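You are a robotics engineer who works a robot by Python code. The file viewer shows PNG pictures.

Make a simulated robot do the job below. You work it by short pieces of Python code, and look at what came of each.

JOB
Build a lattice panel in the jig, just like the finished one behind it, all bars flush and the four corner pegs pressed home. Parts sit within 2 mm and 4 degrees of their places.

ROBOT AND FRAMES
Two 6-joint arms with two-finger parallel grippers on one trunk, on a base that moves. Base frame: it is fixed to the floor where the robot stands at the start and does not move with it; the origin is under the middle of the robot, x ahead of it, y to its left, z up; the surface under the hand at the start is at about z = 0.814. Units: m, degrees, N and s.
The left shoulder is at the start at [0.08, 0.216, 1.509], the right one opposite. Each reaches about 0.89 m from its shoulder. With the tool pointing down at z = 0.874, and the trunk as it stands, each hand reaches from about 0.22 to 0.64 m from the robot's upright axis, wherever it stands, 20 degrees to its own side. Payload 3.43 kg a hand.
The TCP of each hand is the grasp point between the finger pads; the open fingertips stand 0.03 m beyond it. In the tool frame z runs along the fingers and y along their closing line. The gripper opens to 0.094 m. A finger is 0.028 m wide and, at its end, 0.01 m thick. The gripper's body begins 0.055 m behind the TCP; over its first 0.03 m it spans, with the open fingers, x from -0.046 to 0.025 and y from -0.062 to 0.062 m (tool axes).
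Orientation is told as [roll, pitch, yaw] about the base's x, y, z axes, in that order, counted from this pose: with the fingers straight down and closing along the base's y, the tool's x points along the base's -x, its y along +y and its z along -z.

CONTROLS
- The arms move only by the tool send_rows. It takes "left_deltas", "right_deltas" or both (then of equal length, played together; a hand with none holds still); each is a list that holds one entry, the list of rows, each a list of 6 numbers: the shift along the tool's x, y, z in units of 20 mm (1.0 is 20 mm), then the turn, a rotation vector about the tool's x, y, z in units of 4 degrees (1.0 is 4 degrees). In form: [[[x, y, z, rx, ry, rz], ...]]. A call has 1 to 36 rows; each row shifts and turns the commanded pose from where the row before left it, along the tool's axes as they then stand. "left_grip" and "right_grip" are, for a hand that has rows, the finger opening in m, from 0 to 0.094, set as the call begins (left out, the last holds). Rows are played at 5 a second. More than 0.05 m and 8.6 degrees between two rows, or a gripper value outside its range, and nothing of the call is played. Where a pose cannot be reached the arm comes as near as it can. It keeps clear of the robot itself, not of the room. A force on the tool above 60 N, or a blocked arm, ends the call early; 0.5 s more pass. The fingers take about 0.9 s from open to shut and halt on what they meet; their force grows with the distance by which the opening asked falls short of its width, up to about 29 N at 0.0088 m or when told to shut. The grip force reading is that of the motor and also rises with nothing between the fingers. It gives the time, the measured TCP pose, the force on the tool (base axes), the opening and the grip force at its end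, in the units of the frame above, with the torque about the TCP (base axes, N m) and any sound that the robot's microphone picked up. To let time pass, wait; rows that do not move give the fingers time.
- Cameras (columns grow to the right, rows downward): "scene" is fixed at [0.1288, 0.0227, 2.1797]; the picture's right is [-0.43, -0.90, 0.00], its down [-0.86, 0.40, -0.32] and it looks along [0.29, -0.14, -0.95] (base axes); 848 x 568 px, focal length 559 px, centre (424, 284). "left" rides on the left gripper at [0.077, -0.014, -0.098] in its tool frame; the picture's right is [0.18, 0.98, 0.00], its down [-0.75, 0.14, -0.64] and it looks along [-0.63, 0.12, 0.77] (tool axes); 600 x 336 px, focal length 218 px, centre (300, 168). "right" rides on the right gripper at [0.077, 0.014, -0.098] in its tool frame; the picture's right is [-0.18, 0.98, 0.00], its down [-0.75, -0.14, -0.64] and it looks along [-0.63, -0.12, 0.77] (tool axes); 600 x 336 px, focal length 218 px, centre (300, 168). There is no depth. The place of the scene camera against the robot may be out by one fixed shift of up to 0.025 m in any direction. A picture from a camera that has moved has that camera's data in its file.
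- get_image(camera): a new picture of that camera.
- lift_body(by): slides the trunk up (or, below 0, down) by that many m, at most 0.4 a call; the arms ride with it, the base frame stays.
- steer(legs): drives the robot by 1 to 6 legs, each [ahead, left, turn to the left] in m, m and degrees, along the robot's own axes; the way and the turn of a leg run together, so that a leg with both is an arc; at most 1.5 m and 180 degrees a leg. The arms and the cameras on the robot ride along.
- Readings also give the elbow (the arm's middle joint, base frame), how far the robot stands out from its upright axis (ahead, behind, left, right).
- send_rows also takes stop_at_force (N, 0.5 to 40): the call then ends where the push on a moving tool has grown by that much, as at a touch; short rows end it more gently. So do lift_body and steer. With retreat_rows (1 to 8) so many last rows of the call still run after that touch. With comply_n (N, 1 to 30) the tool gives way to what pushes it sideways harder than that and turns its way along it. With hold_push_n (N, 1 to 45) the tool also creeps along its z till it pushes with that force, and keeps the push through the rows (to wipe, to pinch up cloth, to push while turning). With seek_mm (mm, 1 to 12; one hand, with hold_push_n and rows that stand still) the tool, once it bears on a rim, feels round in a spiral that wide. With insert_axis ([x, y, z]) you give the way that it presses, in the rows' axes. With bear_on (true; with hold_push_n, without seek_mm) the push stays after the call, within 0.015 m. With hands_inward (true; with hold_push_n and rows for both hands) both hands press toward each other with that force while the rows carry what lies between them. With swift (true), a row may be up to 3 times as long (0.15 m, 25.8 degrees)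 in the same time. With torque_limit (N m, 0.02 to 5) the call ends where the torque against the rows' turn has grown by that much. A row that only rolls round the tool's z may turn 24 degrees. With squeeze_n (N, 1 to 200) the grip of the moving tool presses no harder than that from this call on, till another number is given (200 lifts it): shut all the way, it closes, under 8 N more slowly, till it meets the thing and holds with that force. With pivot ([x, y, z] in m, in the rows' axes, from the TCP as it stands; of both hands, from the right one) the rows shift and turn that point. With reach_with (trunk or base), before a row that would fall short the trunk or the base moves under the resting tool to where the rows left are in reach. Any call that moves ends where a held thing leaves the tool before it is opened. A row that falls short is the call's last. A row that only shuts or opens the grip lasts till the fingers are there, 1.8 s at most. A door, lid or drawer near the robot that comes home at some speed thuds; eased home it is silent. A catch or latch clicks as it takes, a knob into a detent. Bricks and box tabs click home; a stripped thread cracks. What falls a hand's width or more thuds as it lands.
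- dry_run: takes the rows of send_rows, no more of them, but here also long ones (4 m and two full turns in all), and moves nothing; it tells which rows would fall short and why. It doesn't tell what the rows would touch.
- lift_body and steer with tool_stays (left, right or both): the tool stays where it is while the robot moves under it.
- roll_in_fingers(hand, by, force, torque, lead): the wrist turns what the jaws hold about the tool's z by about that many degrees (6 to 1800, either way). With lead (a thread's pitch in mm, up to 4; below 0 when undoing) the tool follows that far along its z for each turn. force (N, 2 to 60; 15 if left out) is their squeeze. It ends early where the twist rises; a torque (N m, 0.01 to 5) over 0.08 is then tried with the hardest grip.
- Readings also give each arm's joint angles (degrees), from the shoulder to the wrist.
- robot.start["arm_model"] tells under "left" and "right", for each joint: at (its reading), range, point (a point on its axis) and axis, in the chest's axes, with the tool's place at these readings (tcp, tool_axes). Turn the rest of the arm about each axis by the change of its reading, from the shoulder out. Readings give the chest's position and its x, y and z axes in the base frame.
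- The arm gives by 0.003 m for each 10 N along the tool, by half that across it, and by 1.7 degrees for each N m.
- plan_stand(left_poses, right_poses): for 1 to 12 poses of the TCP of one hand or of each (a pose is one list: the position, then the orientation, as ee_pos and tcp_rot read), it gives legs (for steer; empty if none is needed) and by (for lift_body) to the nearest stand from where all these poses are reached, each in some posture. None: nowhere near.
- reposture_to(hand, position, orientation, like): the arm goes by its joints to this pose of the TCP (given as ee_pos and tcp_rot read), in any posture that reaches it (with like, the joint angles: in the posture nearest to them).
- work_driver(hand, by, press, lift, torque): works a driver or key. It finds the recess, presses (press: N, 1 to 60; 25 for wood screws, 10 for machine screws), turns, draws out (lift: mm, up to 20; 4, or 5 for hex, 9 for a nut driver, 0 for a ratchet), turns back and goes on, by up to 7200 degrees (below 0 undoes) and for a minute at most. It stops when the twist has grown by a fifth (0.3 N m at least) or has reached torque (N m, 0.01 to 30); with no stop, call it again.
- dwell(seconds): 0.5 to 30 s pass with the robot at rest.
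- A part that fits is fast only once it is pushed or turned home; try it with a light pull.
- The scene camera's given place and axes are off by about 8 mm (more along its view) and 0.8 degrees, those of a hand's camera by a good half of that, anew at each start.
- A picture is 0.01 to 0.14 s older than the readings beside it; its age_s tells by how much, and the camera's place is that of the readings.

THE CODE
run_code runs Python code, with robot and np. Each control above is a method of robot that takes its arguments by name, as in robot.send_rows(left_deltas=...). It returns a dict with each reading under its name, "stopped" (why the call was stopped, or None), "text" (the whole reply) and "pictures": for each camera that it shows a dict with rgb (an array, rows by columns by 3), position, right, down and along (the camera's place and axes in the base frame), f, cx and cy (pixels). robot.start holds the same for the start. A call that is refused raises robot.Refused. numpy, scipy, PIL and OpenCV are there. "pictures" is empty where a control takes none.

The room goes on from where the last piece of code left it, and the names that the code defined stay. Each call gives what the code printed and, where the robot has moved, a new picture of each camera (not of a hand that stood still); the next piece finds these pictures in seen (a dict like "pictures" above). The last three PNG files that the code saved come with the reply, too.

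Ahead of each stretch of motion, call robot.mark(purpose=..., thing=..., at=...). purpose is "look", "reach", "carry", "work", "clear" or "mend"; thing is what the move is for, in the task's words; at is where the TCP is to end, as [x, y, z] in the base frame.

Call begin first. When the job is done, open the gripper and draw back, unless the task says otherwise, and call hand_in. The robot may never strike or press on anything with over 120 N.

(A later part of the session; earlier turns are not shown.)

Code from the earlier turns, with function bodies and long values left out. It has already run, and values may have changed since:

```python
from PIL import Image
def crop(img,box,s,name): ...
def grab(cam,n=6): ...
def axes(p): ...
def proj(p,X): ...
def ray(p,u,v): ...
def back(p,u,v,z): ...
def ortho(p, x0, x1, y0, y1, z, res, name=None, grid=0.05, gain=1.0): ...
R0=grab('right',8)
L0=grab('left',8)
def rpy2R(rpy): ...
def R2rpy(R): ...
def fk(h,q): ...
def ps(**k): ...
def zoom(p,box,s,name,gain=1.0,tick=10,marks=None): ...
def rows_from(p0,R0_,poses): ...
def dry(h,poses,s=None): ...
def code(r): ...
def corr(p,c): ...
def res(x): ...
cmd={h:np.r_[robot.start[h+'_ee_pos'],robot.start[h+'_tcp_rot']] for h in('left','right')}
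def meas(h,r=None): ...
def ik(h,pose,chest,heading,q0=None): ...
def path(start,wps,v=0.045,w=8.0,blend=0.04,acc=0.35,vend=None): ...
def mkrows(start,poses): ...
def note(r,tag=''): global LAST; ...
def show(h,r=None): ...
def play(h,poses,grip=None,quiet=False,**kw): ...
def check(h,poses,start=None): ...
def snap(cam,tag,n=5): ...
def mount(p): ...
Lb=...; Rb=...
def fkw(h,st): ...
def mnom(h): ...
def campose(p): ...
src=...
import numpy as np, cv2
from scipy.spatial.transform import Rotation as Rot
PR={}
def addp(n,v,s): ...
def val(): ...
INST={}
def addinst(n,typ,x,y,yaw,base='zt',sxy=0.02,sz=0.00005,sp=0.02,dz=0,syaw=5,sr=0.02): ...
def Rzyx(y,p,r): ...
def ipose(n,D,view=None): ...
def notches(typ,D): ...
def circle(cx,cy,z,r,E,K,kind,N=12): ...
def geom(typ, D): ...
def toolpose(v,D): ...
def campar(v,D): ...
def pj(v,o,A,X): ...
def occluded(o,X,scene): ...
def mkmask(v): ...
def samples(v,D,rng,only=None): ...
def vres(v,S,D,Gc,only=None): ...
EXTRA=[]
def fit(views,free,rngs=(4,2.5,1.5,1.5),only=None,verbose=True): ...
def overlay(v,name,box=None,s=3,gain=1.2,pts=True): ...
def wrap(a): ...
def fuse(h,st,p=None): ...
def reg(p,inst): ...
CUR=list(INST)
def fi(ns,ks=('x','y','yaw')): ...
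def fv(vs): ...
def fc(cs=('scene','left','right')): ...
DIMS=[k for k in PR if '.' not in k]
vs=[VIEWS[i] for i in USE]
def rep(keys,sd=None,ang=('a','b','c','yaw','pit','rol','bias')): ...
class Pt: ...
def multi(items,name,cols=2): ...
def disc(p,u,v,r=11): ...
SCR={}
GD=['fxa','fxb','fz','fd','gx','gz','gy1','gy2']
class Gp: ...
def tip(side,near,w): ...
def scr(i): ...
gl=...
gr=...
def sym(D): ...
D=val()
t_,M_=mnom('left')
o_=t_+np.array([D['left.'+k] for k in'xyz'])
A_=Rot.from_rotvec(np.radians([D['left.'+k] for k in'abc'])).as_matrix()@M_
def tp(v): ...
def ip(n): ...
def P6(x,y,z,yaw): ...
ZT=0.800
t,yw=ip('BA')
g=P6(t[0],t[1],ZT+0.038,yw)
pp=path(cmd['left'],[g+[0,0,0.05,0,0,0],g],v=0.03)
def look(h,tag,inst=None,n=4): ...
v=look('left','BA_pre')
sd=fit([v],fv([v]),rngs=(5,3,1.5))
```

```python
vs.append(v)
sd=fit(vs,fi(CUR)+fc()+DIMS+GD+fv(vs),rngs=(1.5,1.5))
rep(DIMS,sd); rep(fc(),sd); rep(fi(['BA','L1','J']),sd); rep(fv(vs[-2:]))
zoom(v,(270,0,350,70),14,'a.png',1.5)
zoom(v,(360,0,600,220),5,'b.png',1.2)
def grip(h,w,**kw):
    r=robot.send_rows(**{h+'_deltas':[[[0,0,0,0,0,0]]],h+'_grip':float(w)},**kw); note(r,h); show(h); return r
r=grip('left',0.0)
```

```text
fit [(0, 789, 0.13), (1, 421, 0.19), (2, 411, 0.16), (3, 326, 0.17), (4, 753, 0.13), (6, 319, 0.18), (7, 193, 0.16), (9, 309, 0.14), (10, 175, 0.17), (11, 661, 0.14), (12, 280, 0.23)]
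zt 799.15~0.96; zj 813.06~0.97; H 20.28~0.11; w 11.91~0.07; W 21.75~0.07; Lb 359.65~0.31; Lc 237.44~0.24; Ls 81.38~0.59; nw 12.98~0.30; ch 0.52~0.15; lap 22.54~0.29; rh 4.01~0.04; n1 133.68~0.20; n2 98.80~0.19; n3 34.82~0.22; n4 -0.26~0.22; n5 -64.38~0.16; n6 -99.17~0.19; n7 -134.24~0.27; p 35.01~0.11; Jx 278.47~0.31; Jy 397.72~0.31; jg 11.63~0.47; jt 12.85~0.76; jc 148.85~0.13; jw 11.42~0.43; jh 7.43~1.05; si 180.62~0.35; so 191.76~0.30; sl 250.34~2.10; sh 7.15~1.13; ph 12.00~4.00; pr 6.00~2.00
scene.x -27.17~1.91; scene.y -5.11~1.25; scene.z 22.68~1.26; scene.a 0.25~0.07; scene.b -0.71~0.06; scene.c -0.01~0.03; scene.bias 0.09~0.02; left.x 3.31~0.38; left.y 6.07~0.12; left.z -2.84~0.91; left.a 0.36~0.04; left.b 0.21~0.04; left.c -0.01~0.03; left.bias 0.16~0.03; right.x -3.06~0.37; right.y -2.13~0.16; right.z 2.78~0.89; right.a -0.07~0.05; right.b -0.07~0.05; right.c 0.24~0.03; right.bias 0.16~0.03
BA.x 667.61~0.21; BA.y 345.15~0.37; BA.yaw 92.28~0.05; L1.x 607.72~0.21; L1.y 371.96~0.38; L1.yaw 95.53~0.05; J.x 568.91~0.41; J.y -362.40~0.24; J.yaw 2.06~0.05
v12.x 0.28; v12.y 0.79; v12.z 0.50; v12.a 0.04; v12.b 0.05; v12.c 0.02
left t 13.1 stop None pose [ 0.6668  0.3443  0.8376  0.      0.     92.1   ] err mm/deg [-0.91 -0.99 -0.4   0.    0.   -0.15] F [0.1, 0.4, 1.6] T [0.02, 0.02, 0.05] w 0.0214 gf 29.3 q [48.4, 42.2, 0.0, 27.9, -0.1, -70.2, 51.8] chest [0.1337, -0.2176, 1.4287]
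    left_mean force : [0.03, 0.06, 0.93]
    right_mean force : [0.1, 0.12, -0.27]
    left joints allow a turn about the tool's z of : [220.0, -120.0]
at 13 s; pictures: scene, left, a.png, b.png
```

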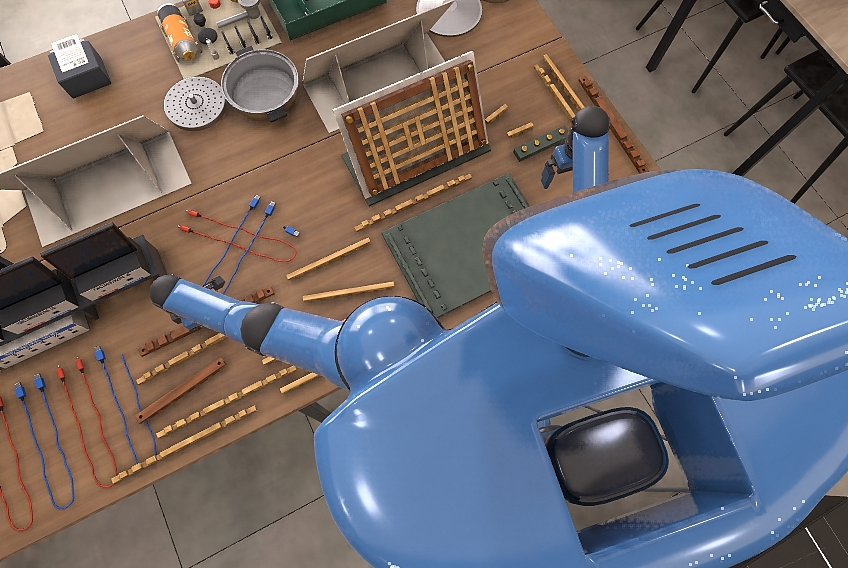

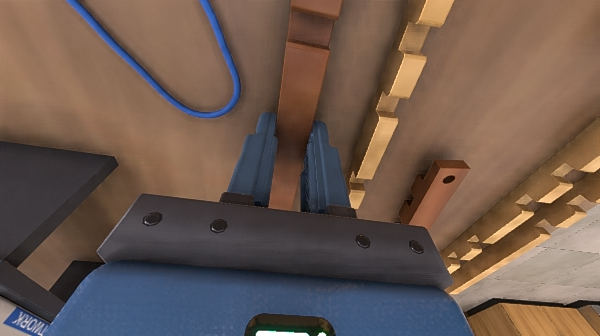

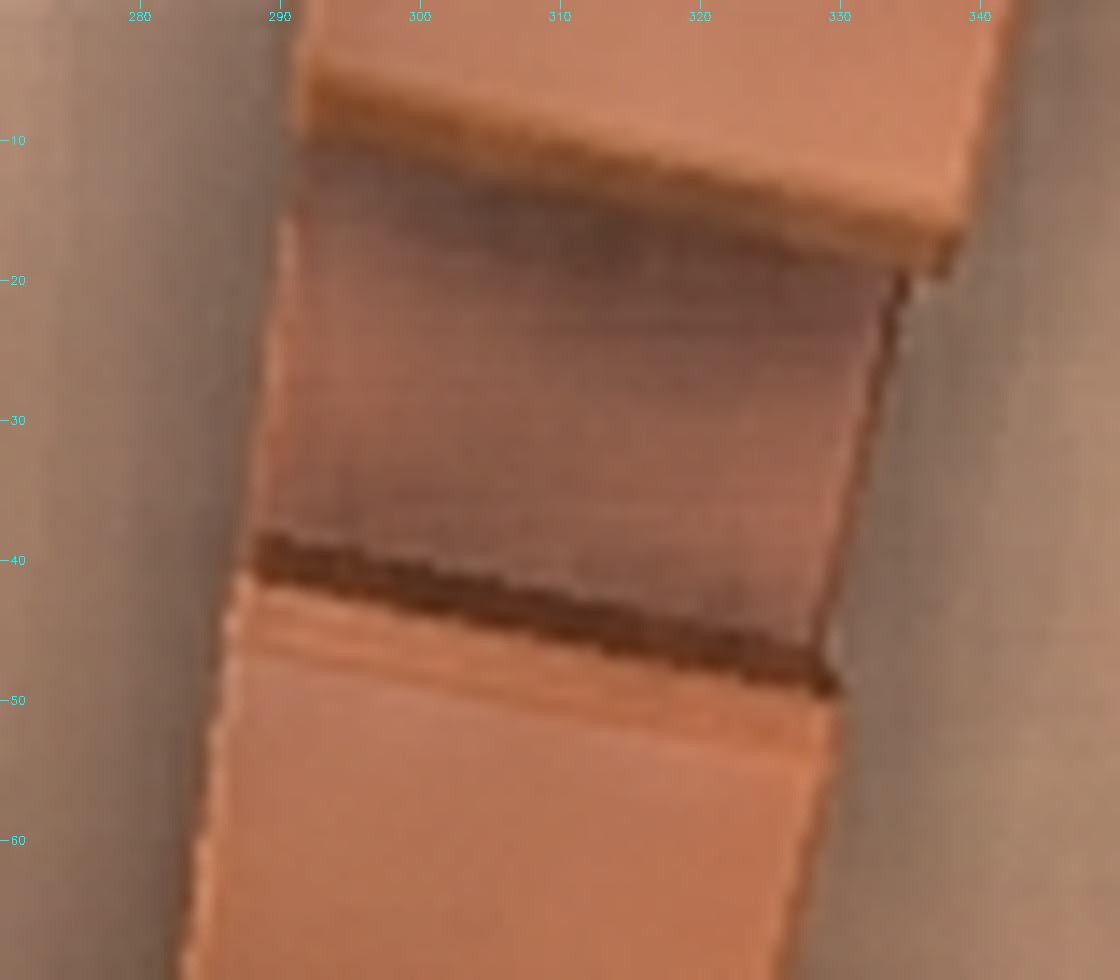

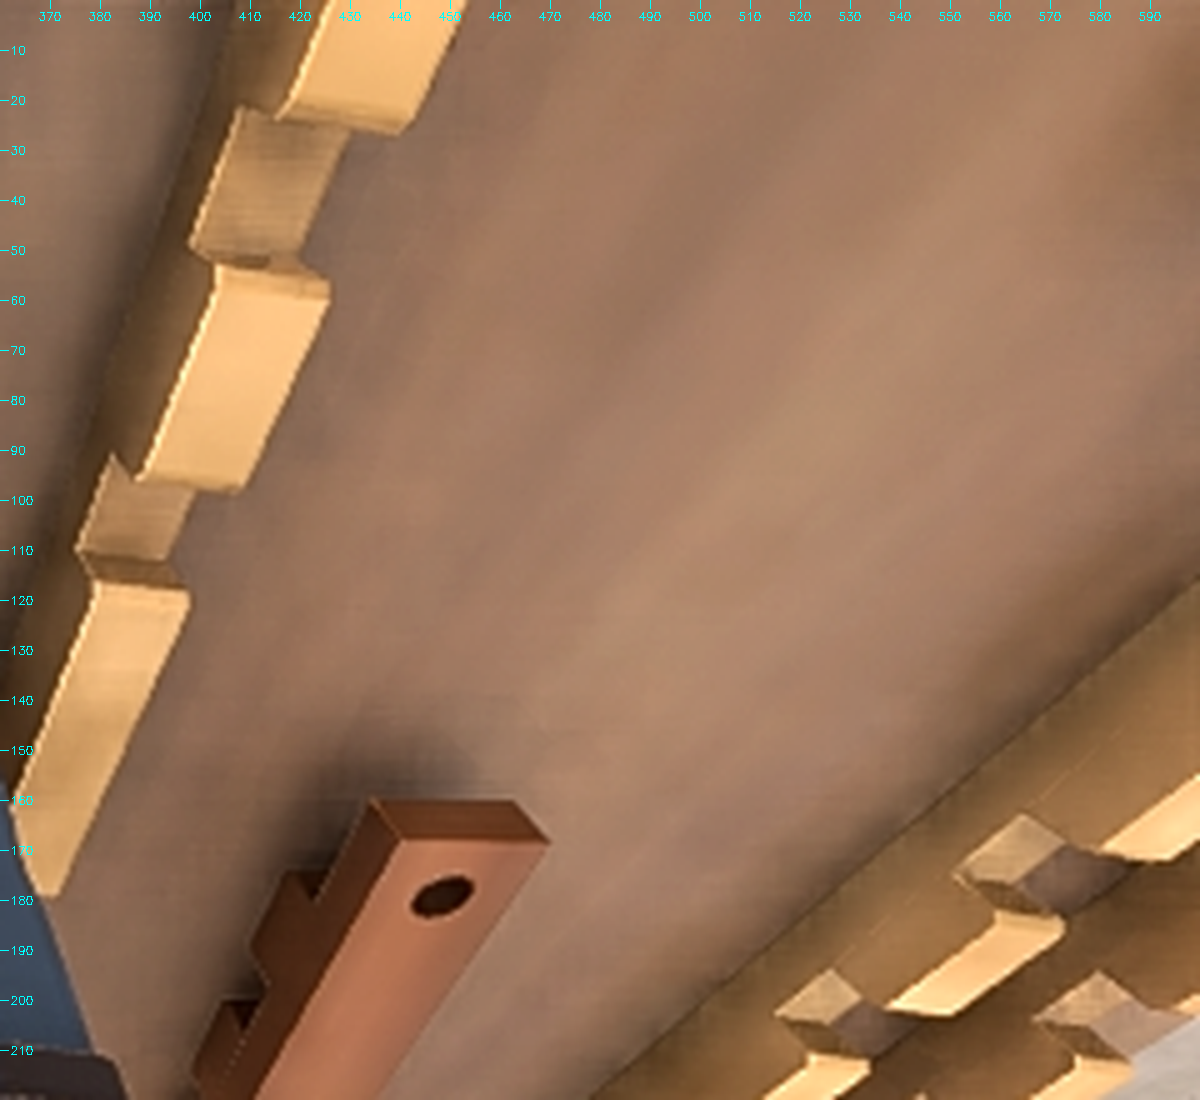

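```python
src=src.replace("rect(a+ch,b-ch,v,H,'scsc');","rect(a+ch,b-ch,v,H,'sCsC'); rect(a,b,v,H-ch,[0,'c',0,'c']);")
src=src.replace("B.append([a,b,-v,v,0,H-0.002])","B.append([a,b,-v,v,0,H-ch])")
src=src.replace("            if K[i]=='d':\n","""            if K[i] in'cC':
                d=Ew[i,1]-Ew[i,0]; nn=np.cross(d,R[:,2]); nn/=np.linalg.norm(nn); mid=Ew[i].mean(0); w=o-mid
                fa=np.degrees(np.arctan2(nn@w,R[:,2]@w)); q=pj(v,o,A,np.array([mid,mid+(nn-R[:,2])*D['ch']*(1 if K[i]=='C' else -1)]))[0]
                tn=(uv[i,1]-uv[i,0])/ln[i]; sep=abs((q[1]-q[0])@np.array([-tn[1],tn[0]]))
                if K[i]=='c' and not(fa>4 or(fa>-30 and sep>2.8)): continue
                if K[i]=='C' and not(fa<-38): continue
            if K[i]=='d':
""")
src=src.replace("np.isin(k,['s','e','c','f','j'])&(facing<0.08)","np.isin(k,['s','e','C','f','j'])&(facing<0.08)").replace("[k=='c',k=='f'","[(k=='c')|(k=='C'),k=='f'").replace("np.isin(k,['s','e','c','f'])[good]","np.isin(k,['s','e','c','C','f'])[good]").replace("[0.6,0.5,0.4,0.4]","[0.45,0.5,0.4,0.4]")
def reload():
    global PR,INST,EXTRA
    a,b,c=PR,INST,EXTRA; exec(src,globals()); PR,INST,EXTRA=a,b,c
reload()
addp('ch',0.0015,0.0003); PR['nw'][2]=0.001
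sd=fit(vs,fi(CUR)+fc()+DIMS+GD+fv(vs),rngs=(1.5,1.5,1.2))
rep(DIMS,sd); rep(fc(),sd); rep(fi(['BA','L1','J']),sd); rep(fv(vs[-2:]))
def hold(n,h,v0):
    # new instance riding on the tool; v0 = last view before the grasp
    D=val(); t,R=ipose(n,D); T,Q=toolpose(v0,D); d=Q.T@(t-T); yw=np.degrees(np.arctan2(*(Q.T@R)[[1,0],0])); yw=0 if abs(yw)<90 else 180
    m=n+'h'; addinst(m,INST[n]['type'],d[0],0,yw,base='tool',sxy=0.001,sz=0.0005,sp=0.3,dz=d[2],syaw=0.15,sr=0.3); PR[m+'.y'][2]=0.0003
    CUR.remove(n); print('held',n,'offset mm',d*1000); return m
HB=hold('BA','left',v)
ALL6=('x','y','z','yaw','pit','rol')
v2=look('left','BA_held',CUR+[HB])
sd=fit([v2],fv([v2])+fi([HB],ALL6),rngs=(3,1.5,1.2)); rep(fi([HB],ALL6),sd)
overlay(v2,'a.png',(230,0,460,130),6.5)
```

```text
fit [(0, 743, 0.12), (1, 399, 0.17), (2, 397, 0.15), (3, 303, 0.18), (4, 712, 0.12), (6, 298, 0.18), (7, 187, 0.16), (9, 281, 0.14), (10, 146, 0.17), (11, 617, 0.13), (12, 267, 0.24)]
zt 799.35~0.96; zj 812.83~0.97; H 20.36~0.11; w 11.86~0.07; W 21.70~0.07; Lb 359.48~0.31; Lc 237.41~0.23; Ls 81.27~0.59; nw 14.04~0.09; ch 1.27~0.15; lap 22.84~0.21; rh 4.00~0.04; n1 134.14~0.22; n2 99.29~0.19; n3 35.34~0.22; n4 -0.05~0.22; n5 -64.16~0.16; n6 -99.01~0.19; n7 -134.07~0.27; p 35.03~0.11; Jx 278.68~0.31; Jy 398.19~0.32; jg 11.75~0.47; jt 12.80~0.76; jc 149.08~0.13; jw 11.53~0.44; jh 7.56~1.06; si 181.42~0.46; so 190.79~0.66; sl 249.67~2.12; sh 4.72~1.65; ph 12.00~4.00; pr 6.00~2.00
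scene.x -25.08~1.91; scene.y -3.54~1.25; scene.z 23.27~1.26; scene.a 0.30~0.07; scene.b -0.79~0.06; scene.c -0.01~0.03; scene.bias 0.10~0.02; left.x 3.06~0.38; left.y 6.02~0.12; left.z -2.78~0.91; left.a 0.35~0.04; left.b 0.19~0.04; left.c -0.01~0.03; left.bias 0.17~0.03; right.x -3.33~0.37; right.y -2.04~0.16; right.z 2.87~0.89; right.a -0.09~0.05; right.b -0.02~0.05; right.c 0.23~0.03; right.bias 0.17~0.03
BA.x 667.58~0.21; BA.y 345.22~0.37; BA.yaw 92.28~0.05; L1.x 607.77~0.21; L1.y 372.10~0.38; L1.yaw 95.52~0.05; J.x 569.03~0.41; J.y -362.39~0.24; J.yaw 2.05~0.05
v12.x 0.20; v12.y 0.77; v12.z 0.59; v12.a 0.04; v12.b 0.06; v12.c 0.04
held BA offset mm [ -0.2598  -0.287  -38.6306]
fit [(13, 253, 0.18)]
BAh.x -0.06~0.14; BAh.y -0.31~0.13; BAh.z -38.74~0.39; BAh.yaw 0.20~0.10; BAh.pit -0.10~0.28; BAh.rol 0.04~0.27
at 13 s; pictures: a.png
```

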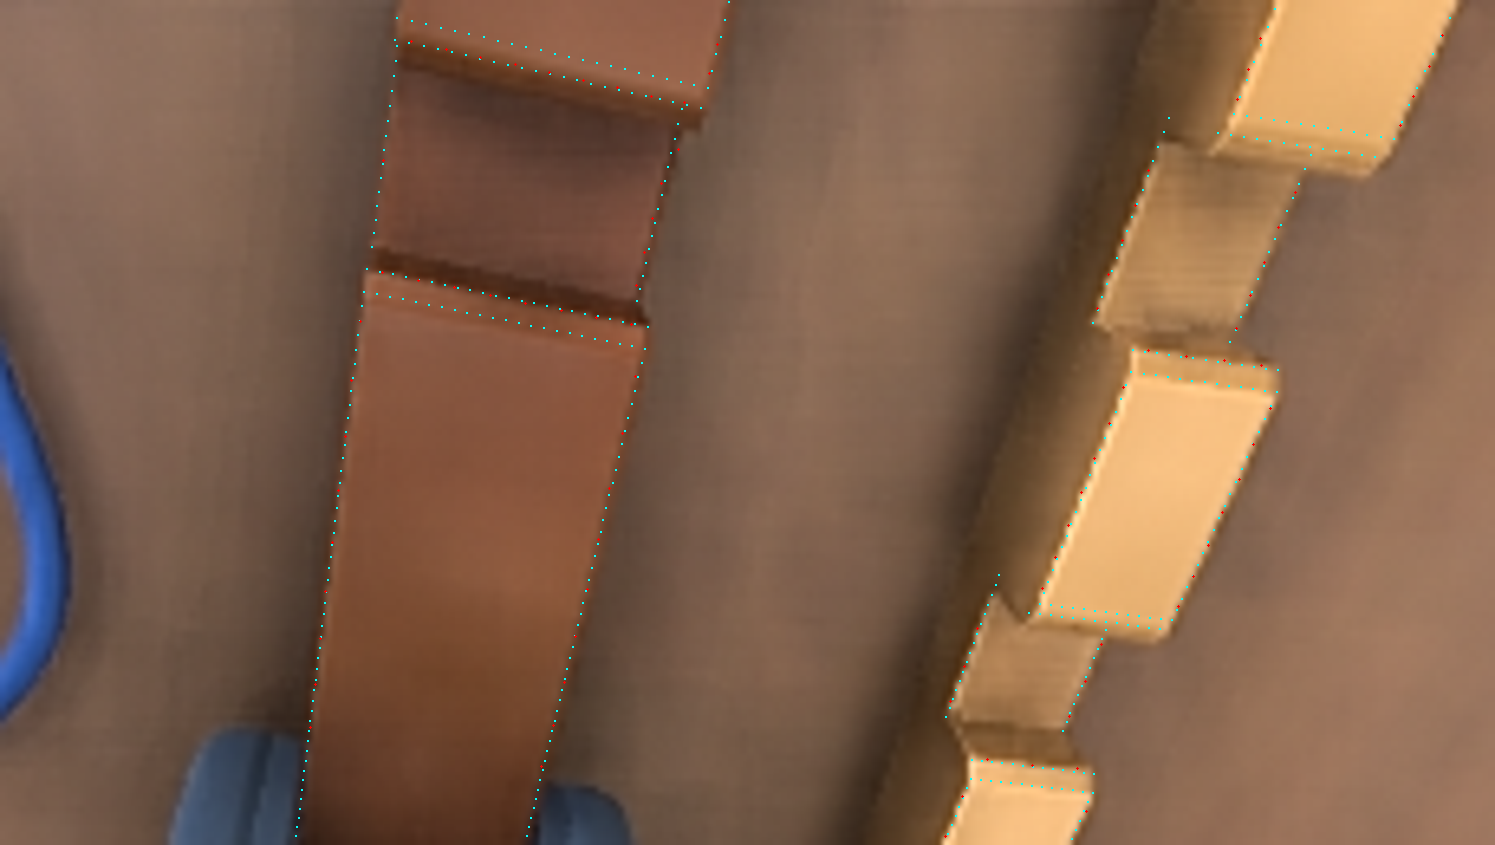

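```python
src=src.replace("not(fa>4 or(fa>-30 and sep>2.8))","not(fa>4)"); reload()
addp('nw',0.0126,0.00015); addp('ch',0.0015,0.00015)
sd=fit(vs,fi(list(v['inst']))+fc()+DIMS+GD+fv(vs),rngs=(1.5,1.5,1.2))
rep(DIMS,sd); rep(fc(),sd); rep(fi(['BA','L1','J']),sd); rep(fv(vs[-2:]))
def jig(a,b,z=0):
    D=val(); t,R=ipose('J',D); p=t+R@np.array([a,b,0]); p[2]=z; return p
JY=lambda: PR['J.yaw'][0]
tgt=jig(-0.108,0); print(tgt)
hov=P6(tgt[0],tgt[1],0.945,90+JY())
c=cmd['left'].copy()
pp=path(c,[c+[0,0,0.085,0,0,0],P6(0.57,-0.1,0.94,92),hov],blend=[0.05,0.2])
print(len(pp),check('left',pp))
```

```text
fit [(0, 747, 0.12), (1, 401, 0.18), (2, 397, 0.15), (3, 301, 0.16), (4, 716, 0.12), (6, 296, 0.18), (7, 185, 0.14), (9, 282, 0.14), (10, 142, 0.16), (11, 619, 0.14), (12, 264, 0.23)]
zt 799.30~0.96; zj 812.84~0.97; H 20.44~0.12; w 12.02~0.07; W 21.77~0.07; Lb 359.66~0.31; Lc 237.53~0.24; Ls 81.48~0.60; nw 12.92~0.11; ch 1.36~0.11; lap 22.79~0.21; rh 3.99~0.04; n1 134.04~0.19; n2 99.29~0.19; n3 35.41~0.21; n4 0.15~0.20; n5 -63.79~0.16; n6 -98.69~0.19; n7 -133.71~0.27; p 35.04~0.11; Jx 278.69~0.31; Jy 398.22~0.31; jg 11.76~0.48; jt 12.83~0.77; jc 149.09~0.13; jw 11.59~0.44; jh 7.63~1.06; si 181.42~0.46; so 190.80~0.66; sl 249.68~2.12; sh 4.73~1.65; ph 12.00~4.00; pr 6.00~2.00
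scene.x -25.35~1.91; scene.y -3.43~1.25; scene.z 23.18~1.26; scene.a 0.29~0.07; scene.b -0.79~0.06; scene.c -0.03~0.03; scene.bias 0.06~0.02; left.x 3.21~0.38; left.y 6.06~0.12; left.z -2.83~0.91; left.a 0.36~0.04; left.b 0.22~0.04; left.c -0.02~0.03; left.bias 0.10~0.03; right.x -3.22~0.36; right.y -2.02~0.16; right.z 2.81~0.89; right.a -0.09~0.05; right.b -0.01~0.05; right.c 0.23~0.03; right.bias 0.12~0.03
BA.x 667.63~0.21; BA.y 345.39~0.37; BA.yaw 92.28~0.05; L1.x 607.78~0.21; L1.y 372.25~0.38; L1.yaw 95.50~0.05; J.x 568.91~0.41; J.y -362.37~0.24; J.yaw 2.04~0.05
v12.x 0.28; v12.y 0.72; v12.z 0.71; v12.a 0.04; v12.b 0.05; v12.c 0.02
[ 0.461  -0.3662  0.    ]
21 every row is in reach
at 13 s; pictures: scene
```

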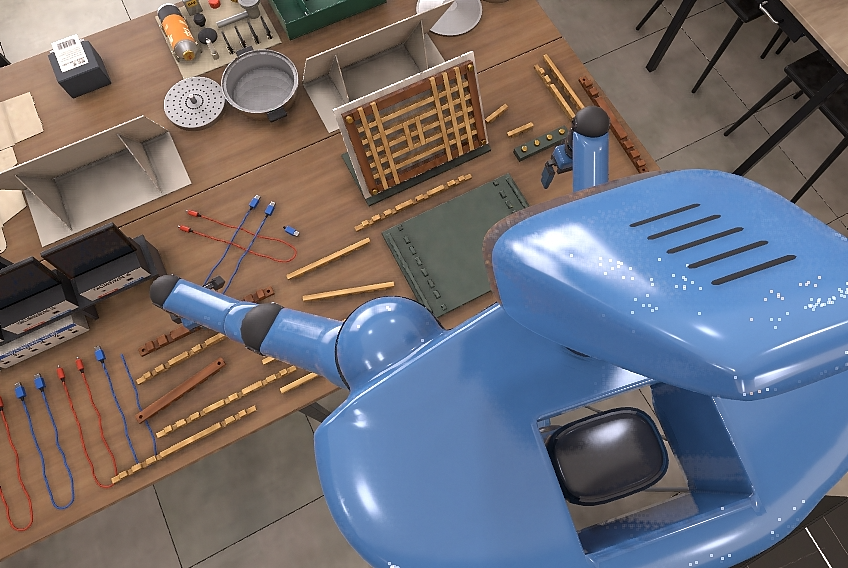

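```python
robot.mark(purpose='carry',thing='dark long frame bar (left)',at=[tgt[0],tgt[1],0.852])
r=play('left',pp)
v3=look('left','BA_hover',CUR+[HB]); print(v3['tool'])
sd=fit([v3],fv([v3])+fi([HB],ALL6),rngs=(4,2.5,1.5,1.2)); rep(fi([HB],ALL6),sd); rep(fv([v3]),sd)
overlay(v3,'a.png',(0,0,600,230),2.6)
```

```text
left t 17.7 stop None pose [ 0.4607 -0.3655  0.9456  0.      0.     92.1   ] err mm/deg [-0.28  0.72  0.6   0.    0.    0.06] F [-0.3, 0.1, -0.1] T [0.03, 0.02, -0.01] w 0.0214 gf 29.2 q [-50.2, 10.1, 0.0, 99.2, 0.1, -109.4, 150.4] chest [0.1337, -0.2178, 1.4287]
    left joints allow a turn about the tool's z of : [320.0, -20.0]
[ 0.4601 -0.3652  0.9447  0.0883 -0.0473 92.1011]
fit [(14, 130, 0.23)]
BAh.x 0.14~0.19; BAh.y -0.05~0.13; BAh.z -38.76~0.43; BAh.yaw 0.08~0.10; BAh.pit -0.08~0.28; BAh.rol 0.12~0.28
v14.x 0.74~0.17; v14.y 0.02~0.24; v14.z -0.39~0.20; v14.a 0.03~0.04; v14.b -0.01~0.04; v14.c -0.02~0.03
at 18 s; pictures: scene, left, a.png
```

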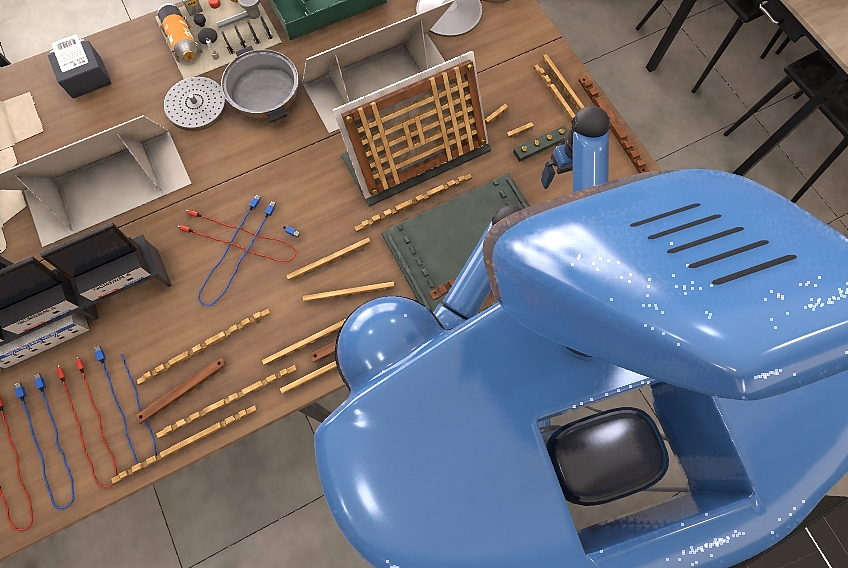

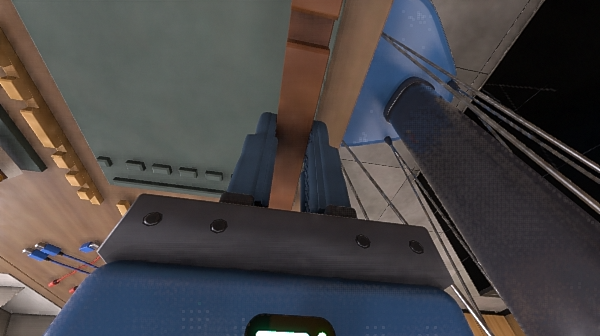

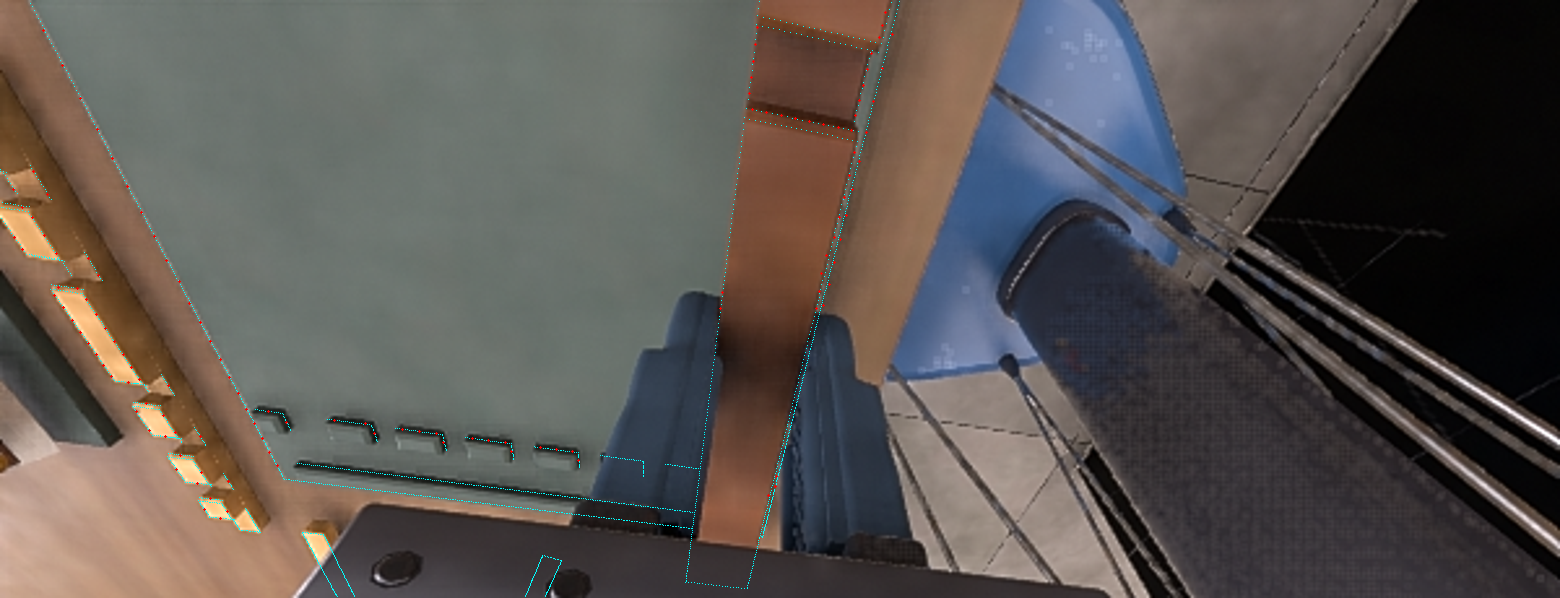

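```python
vs.append(v3); STAT=[n for n in INST if INST[n]['base']!='tool']
sd=fit(vs,fi(STAT)+fc()+DIMS+GD+fv(vs)+fi([HB],ALL6),rngs=(1.5,1.5))
rep(['zt','zj','H','Lb','Lc','W','w','jg','jh','si','sh'],sd); rep(fc(['left']),sd); rep(fi(['J']),sd); rep(fi([HB],ALL6),sd); rep(fv(vs[-2:]))
def goal(m,a,b,tyaw,dz=0.0):
    # TCP pose that puts held instance m at jig (a,b), its bottom dz over the plate
    D=val(); yw=tyaw+JY()-wrap(D[m+'.yaw']-(0 if abs(D[m+'.yaw'])<90 else 180))
    Q=Rzyx(yw,0,0); p=jig(a,b,D['zj']+dz)-Q@np.array([D[m+'.x'],D[m+'.y'],D[m+'.z']]); return np.r_[p,0,0,yw]
G=goal(HB,-0.108,0,90); print('goal',G,'now',tp(v3),'cmd',cmd['left'])
off=cmd['left']-tp(v3); off[2:5]=0
r=play('left',path(cmd['left'],[G+off+[0,0,0.016,0,0,0]],v=0.03))
v4=look('left','BA_low',CUR+[HB]); print(v4['tool'])
sd=fit([v4],fv([v4]),rngs=(3,1.5,1.2)); rep(fv([v4]),sd); print('off goal mm',(tp(v4)-G)*[1000,1000,1000,1,1,1],(v4['tool']-G)*[1000,1000,1000,1,1,1])
overlay(v4,'a.png',(0,0,600,230),2.6)
vr=look('right','BA_low',CUR); zoom(vr,(330,0,600,140),5,'b.png',1.5)
```

```text
fit [(0, 750, 0.13), (1, 401, 0.17), (2, 398, 0.17), (3, 303, 0.17), (4, 715, 0.13), (6, 297, 0.18), (7, 185, 0.13), (9, 281, 0.15), (10, 142, 0.16), (11, 620, 0.14), (12, 263, 0.23), (14, 128, 0.18)]
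zt 799.66~0.72; zj 813.31~0.74; H 20.41~0.11; Lb 359.58~0.28; Lc 237.48~0.22; W 21.75~0.06; w 12.02~0.07; jg 12.30~0.42; jh 7.08~0.82; si 181.37~0.46; sh 4.63~1.65
left.x 3.57~0.28; left.y 6.11~0.11; left.z -3.06~0.69; left.a 0.39~0.04; left.b 0.25~0.03; left.c -0.05~0.03; left.bias 0.10~0.03
J.x 568.40~0.28; J.y -362.45~0.22; J.yaw 2.00~0.04
BAh.x -0.13~0.34; BAh.y -0.04~0.15; BAh.z -38.70~0.47; BAh.yaw 0.07~0.10; BAh.pit -0.07~0.29; BAh.rol 0.13~0.28
v12.x 0.24; v12.y 0.81; v12.z 0.75; v12.a 0.03; v12.b 0.05; v12.c 0.02; v14.x 0.34; v14.y 0.09; v14.z -0.28; v14.a 0.02; v14.b 0.00; v14.c -0.00
goal [ 0.4604 -0.3661  0.852   0.      0.     91.9367] now [ 0.4604 -0.3651  0.9444  0.0887 -0.0711 92.0967] cmd [ 0.461  -0.3662  0.945   0.      0.     92.0411]
left t 19.4 stop None pose [ 0.4604 -0.3669  0.8689  0.      0.     92.1   ] err mm/deg [-0.56  0.27  0.89  0.    0.    0.22] F [0.4, -0.2, -0.6] T [0.0, 0.03, -0.02] w 0.0214 gf 28.9 q [-50.3, 9.1, 0.0, 86.8, 0.1, -95.9, 150.4] chest [0.1338, -0.2178, 1.4287]
    left joints allow a turn about the tool's z of : [320.0, -20.0]
[ 0.46   -0.3673  0.8681  0.0773  0.0188 92.0623]
fit [(15, 92, 0.48)]
v15.x 0.27~0.12; v15.y 0.04~0.28; v15.z -0.06~0.19; v15.a 0.03~0.04; v15.b -0.02~0.04; v15.c 0.01~0.03
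off goal mm [-0.1885 -1.1375 16.0202  0.0581 -0.0081  0.1329] [-0.4538 -1.178  16.0799  0.0773  0.0188  0.1256]
at 19 s; pictures: scene, left, a.png, b.png
```

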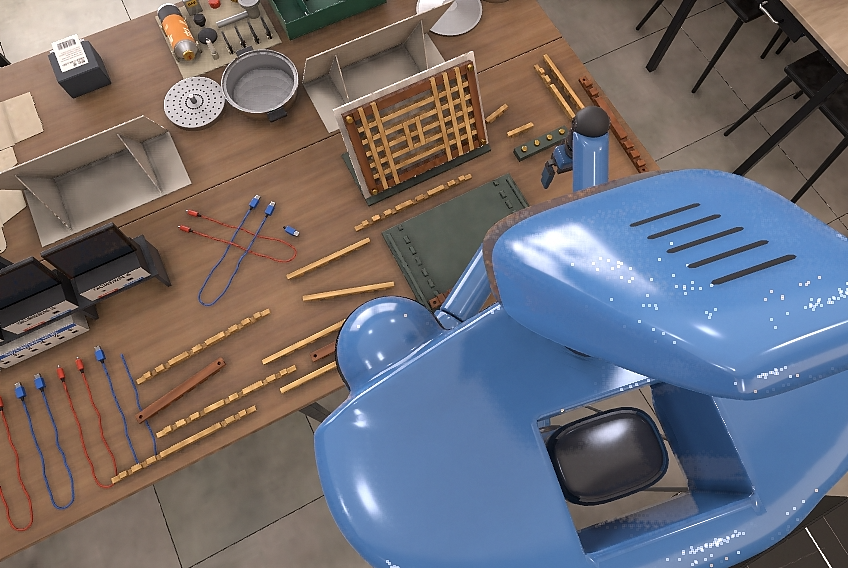

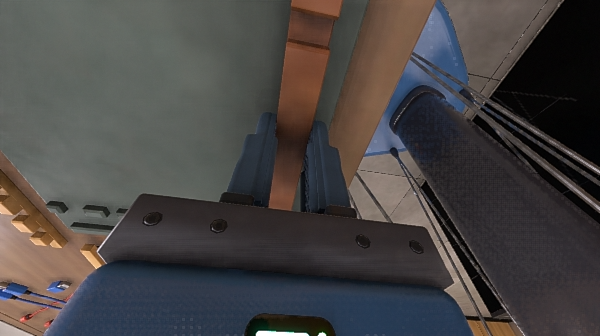

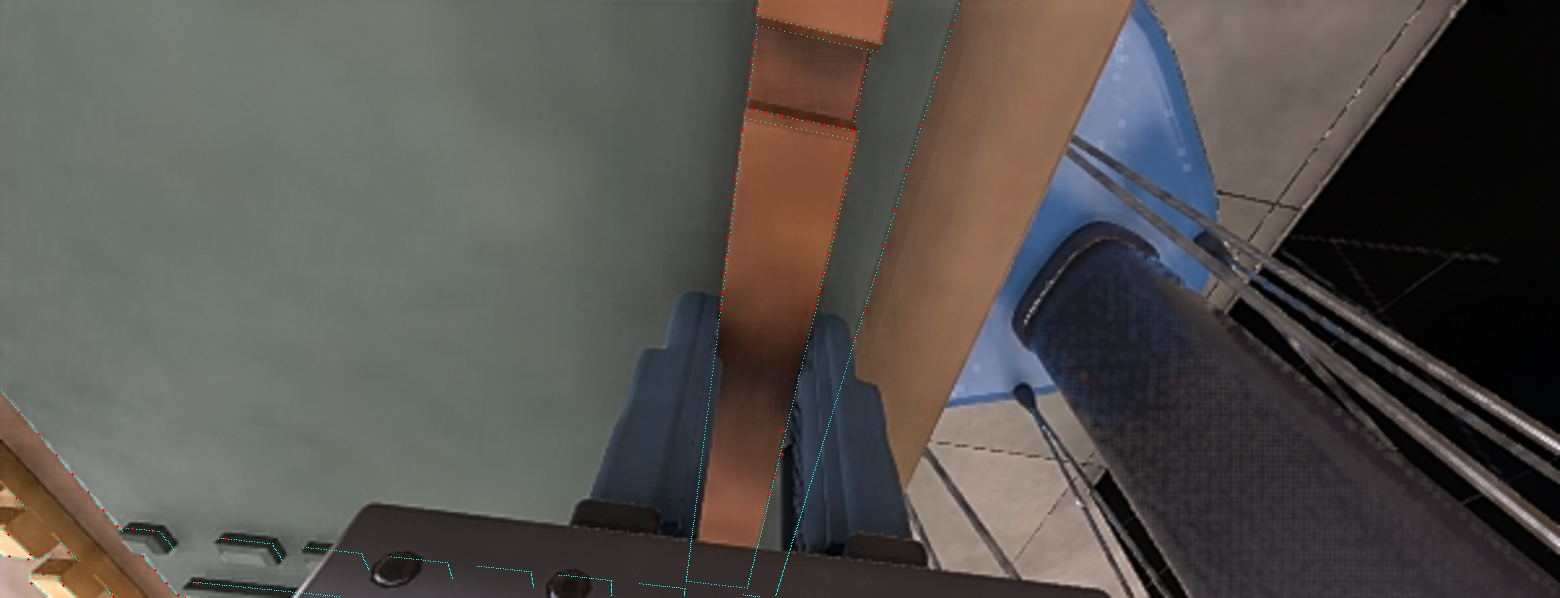

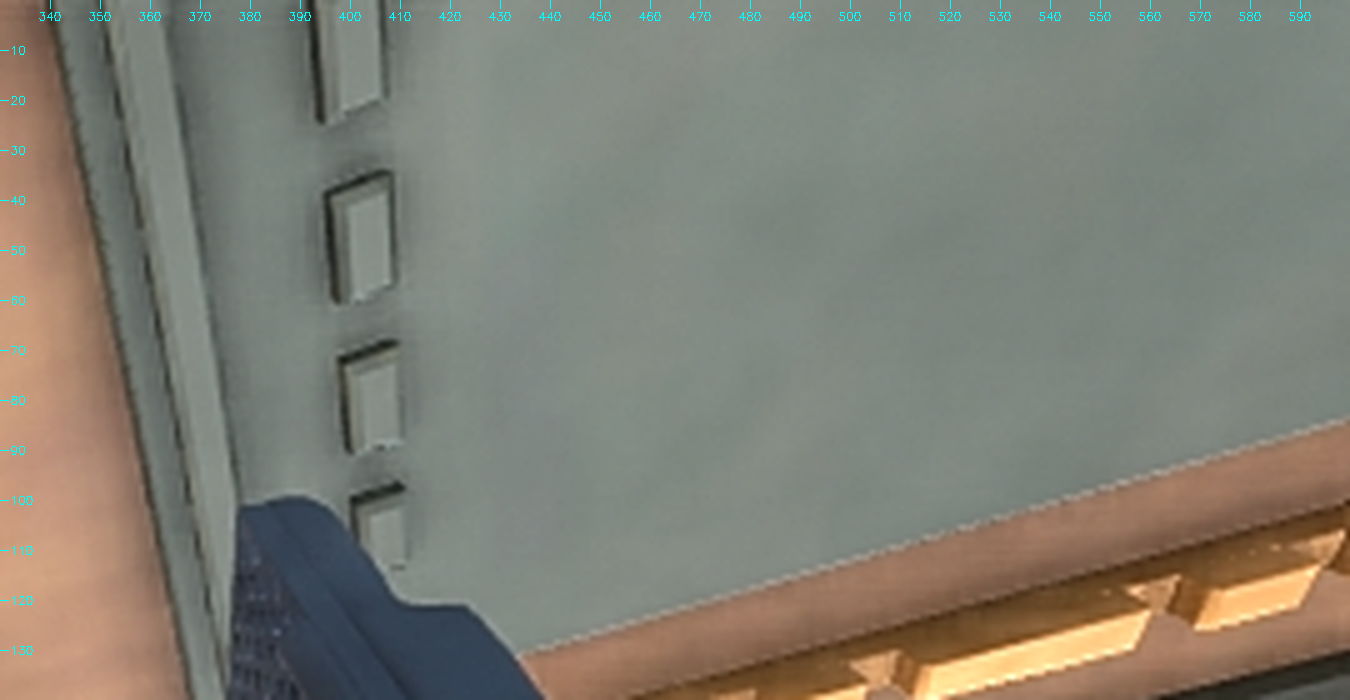

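```python
def ease(h,corr,dz_total,first=0.005,step=0.002,**kw):
    c=cmd[h].copy(); corr=np.array(corr,float); poses=[]
    zs=[first*0.4,first]
    n=max(1,int(np.ceil((dz_total-first)/step))); zs+=list(first+(dz_total-first)*np.arange(1,n+1)/n)
    for i,z in enumerate(zs): poses.append(c+corr*(0.6 if i==0 else 1)-[0,0,z,0,0,0])
    poses+= [poses[-1]]*2
    return play(h,poses,**kw)
e=tp(v4)-G
r=ease('left',[-e[0],-e[1]*0.9,0,0,0,-0.1],e[2]+0.001,stop_at_force=8)
v5=look('left','BA_down',CUR+[HB]); sd=fit([v5],fv([v5])+fi([HB],ALL6),rngs=(3,1.5,1.2)); rep(fi([HB],ALL6),sd)
print('off goal mm',(tp(v5)-G)*[1000,1000,1000,1,1,1],(v5['tool']-G)*[1000,1000,1000,1,1,1])
```

```text
left t 21.7 stop None pose [ 0.4603 -0.365   0.8526  0.      0.     92.    ] err mm/deg [-0.85  1.15  1.61  0.    0.    0.22] F [-1.1, 1.4, 0.4] T [0.01, 0.03, -0.04] w 0.0214 gf 28.9 q [-50.1, 9.1, 0.0, 83.9, 0.1, -93.0, 150.2] chest [0.1335, -0.2175, 1.4287]
    left_mean force : [-0.28, 0.42, 0.99]
    right_mean force : [-0.24, -0.02, 0.16]
    left joints allow a turn about the tool's z of : [320.0, -20.0]
fit [(17, 87, 0.26)]
BAh.x -0.21~0.17; BAh.y -0.28~0.12; BAh.z -38.54~0.38; BAh.yaw 0.07~0.09; BAh.pit 0.02~0.27; BAh.rol -0.02~0.27
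off goal mm [ 0.157   0.3154 -0.0866  0.0228 -0.0097  0.0289] [ 0.1295  0.5452 -0.1393  0.0382  0.0233  0.0581]
at 22 s; pictures: scene, left
```

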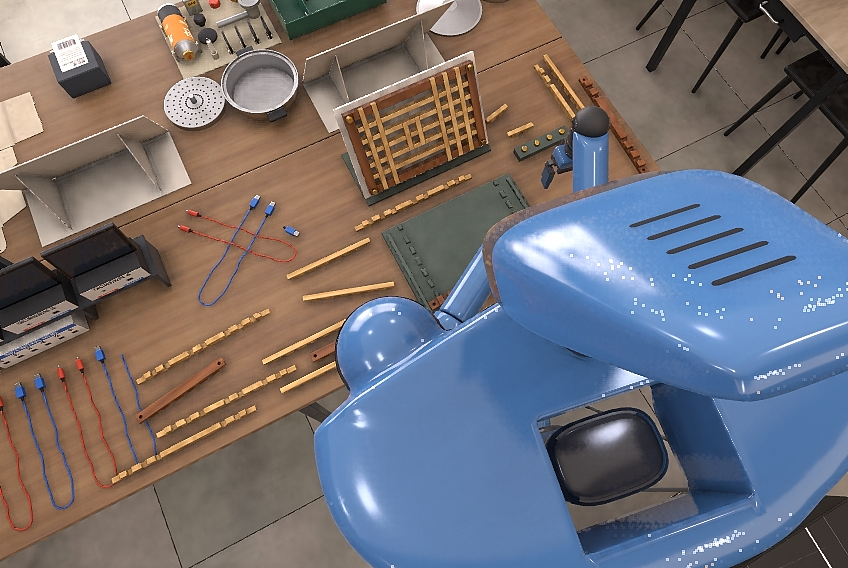

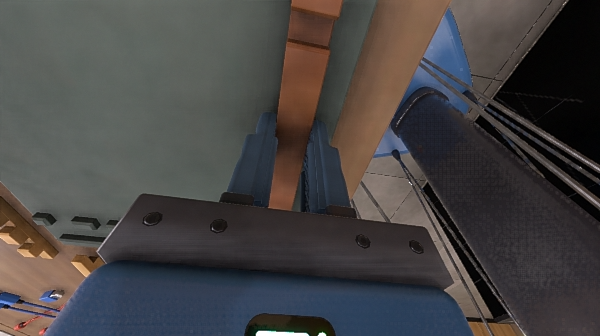

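```python
def placed(m,a,b,yaw):
    n=m[:-1]+'j'; p=jig(a,b); addinst(n,INST[m]['type'],p[0],p[1],yaw+JY(),base='zj',sxy=0.0006,sz=0.0005,sp=0.1,syaw=0.15,sr=0.3); CUR.append(n); return n
MM=np.array([1000,1000,1000,1,1,1])
OFF={'left':np.array([0.0006,-0.0004,-0.0002,0,0,-0.1]),'right':np.zeros(6)}   # cmd belief - true
def upd(h,v,k=0.35):
    e=cmd[h]-tp(v); e[5]=wrap(e[5]); OFF[h]=OFF[h]*(1-k)+k*e; OFF[h][3:5]=0
def graspose(n,yaw,ov,du=0):
    t,yw=ip(n); y=yw+180*round((yaw-yw)/180); u=np.array([np.cos(np.radians(yw)),np.sin(np.radians(yw))])*du
    return P6(t[0]+u[0],t[1]+u[1],t[2]+0.020+0.030-ov,y)
def reach(h,n,g,thing,via=(),zc=0.915,w=0.028,blend=None,up=True):
    c=cmd[h].copy(); gg=g+OFF[h]
    wps=([np.r_[c[:2],zc,c[3:]]] if up else [])+list(via)+[np.r_[gg[:2],zc,gg[3:]],gg]
    pp=path(c,wps,blend=blend or ([0.04] if up else [])+[0.2]*len(via)+[0.04]); t=check(h,pp); print(len(pp),t)
    assert 'every row' in t
    robot.mark(purpose='reach',thing=thing,at=g[:3].tolist())
    r=play(h,pp,grip=w); assert not r['stopped']
    v=look(h,n+'_pre'); sd=fit([v],fv([v]),rngs=(4,2,1.2)); e=(tp(v)-g)*MM; print('off grasp',e,(v['tool']-g)*MM); upd(h,v); vs.append(v)
    return v,e
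robot.mark(purpose='clear',thing='dark long frame bar (left)',at=[cmd['left'][0],cmd['left'][1],0.915])
grip('left',0.034); placed(HB,-0.108,0,90)
g=graspose('L1',92,0.012)
v,e=reach('left','L1',g,'light long bar with middle notches',via=[P6(0.56,-0.05,0.925,94)],w=0.028)
overlay(v,'a.png',(100,0,600,230),3)
```

```text
left t 22.5 stop None pose [ 0.4599 -0.3673  0.8513  0.      0.     92.    ] err mm/deg [-1.25 -1.15  0.31  0.    0.    0.22] F [0.4, -0.1, 0.7] T [-0.03, 0.0, 0.0] w 0.0345 gf 0.2 q [-50.1, 9.1, 0.0, 83.7, 0.1, -92.8, 150.2] chest [0.1339, -0.2179, 1.4286]
    left_mean force : [-0.12, 0.4, 1.31]
    right_mean force : [0.08, -0.1, -0.02]
    left joints allow a turn about the tool's z of : [320.0, -20.0]
23 every row is in reach
left t 27.7 stop None pose [ 0.6058  0.3714  0.837  -0.1    -0.1    95.5   ] err mm/deg [-2.61 -0.26 -0.46 -0.1  -0.1   0.13] F [-0.2, 0.2, 0.5] T [0.0, 0.02, -0.01] w 0.0282 gf 0.2 q [54.9, 32.8, 0.0, 45.2, 0.1, -77.8, 48.5] chest [0.1337, -0.2175, 1.4287]
    left joints allow a turn about the tool's z of : [220.0, -120.0]
fit [(18, 230, 0.24)]
off grasp [-0.6804  0.063  -0.2348 -0.1726 -0.0344 -0.0808] [-1.3349 -0.4542 -0.5037 -0.1636 -0.0571 -0.0496]
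at 28 s; pictures: scene, left, a.png
```

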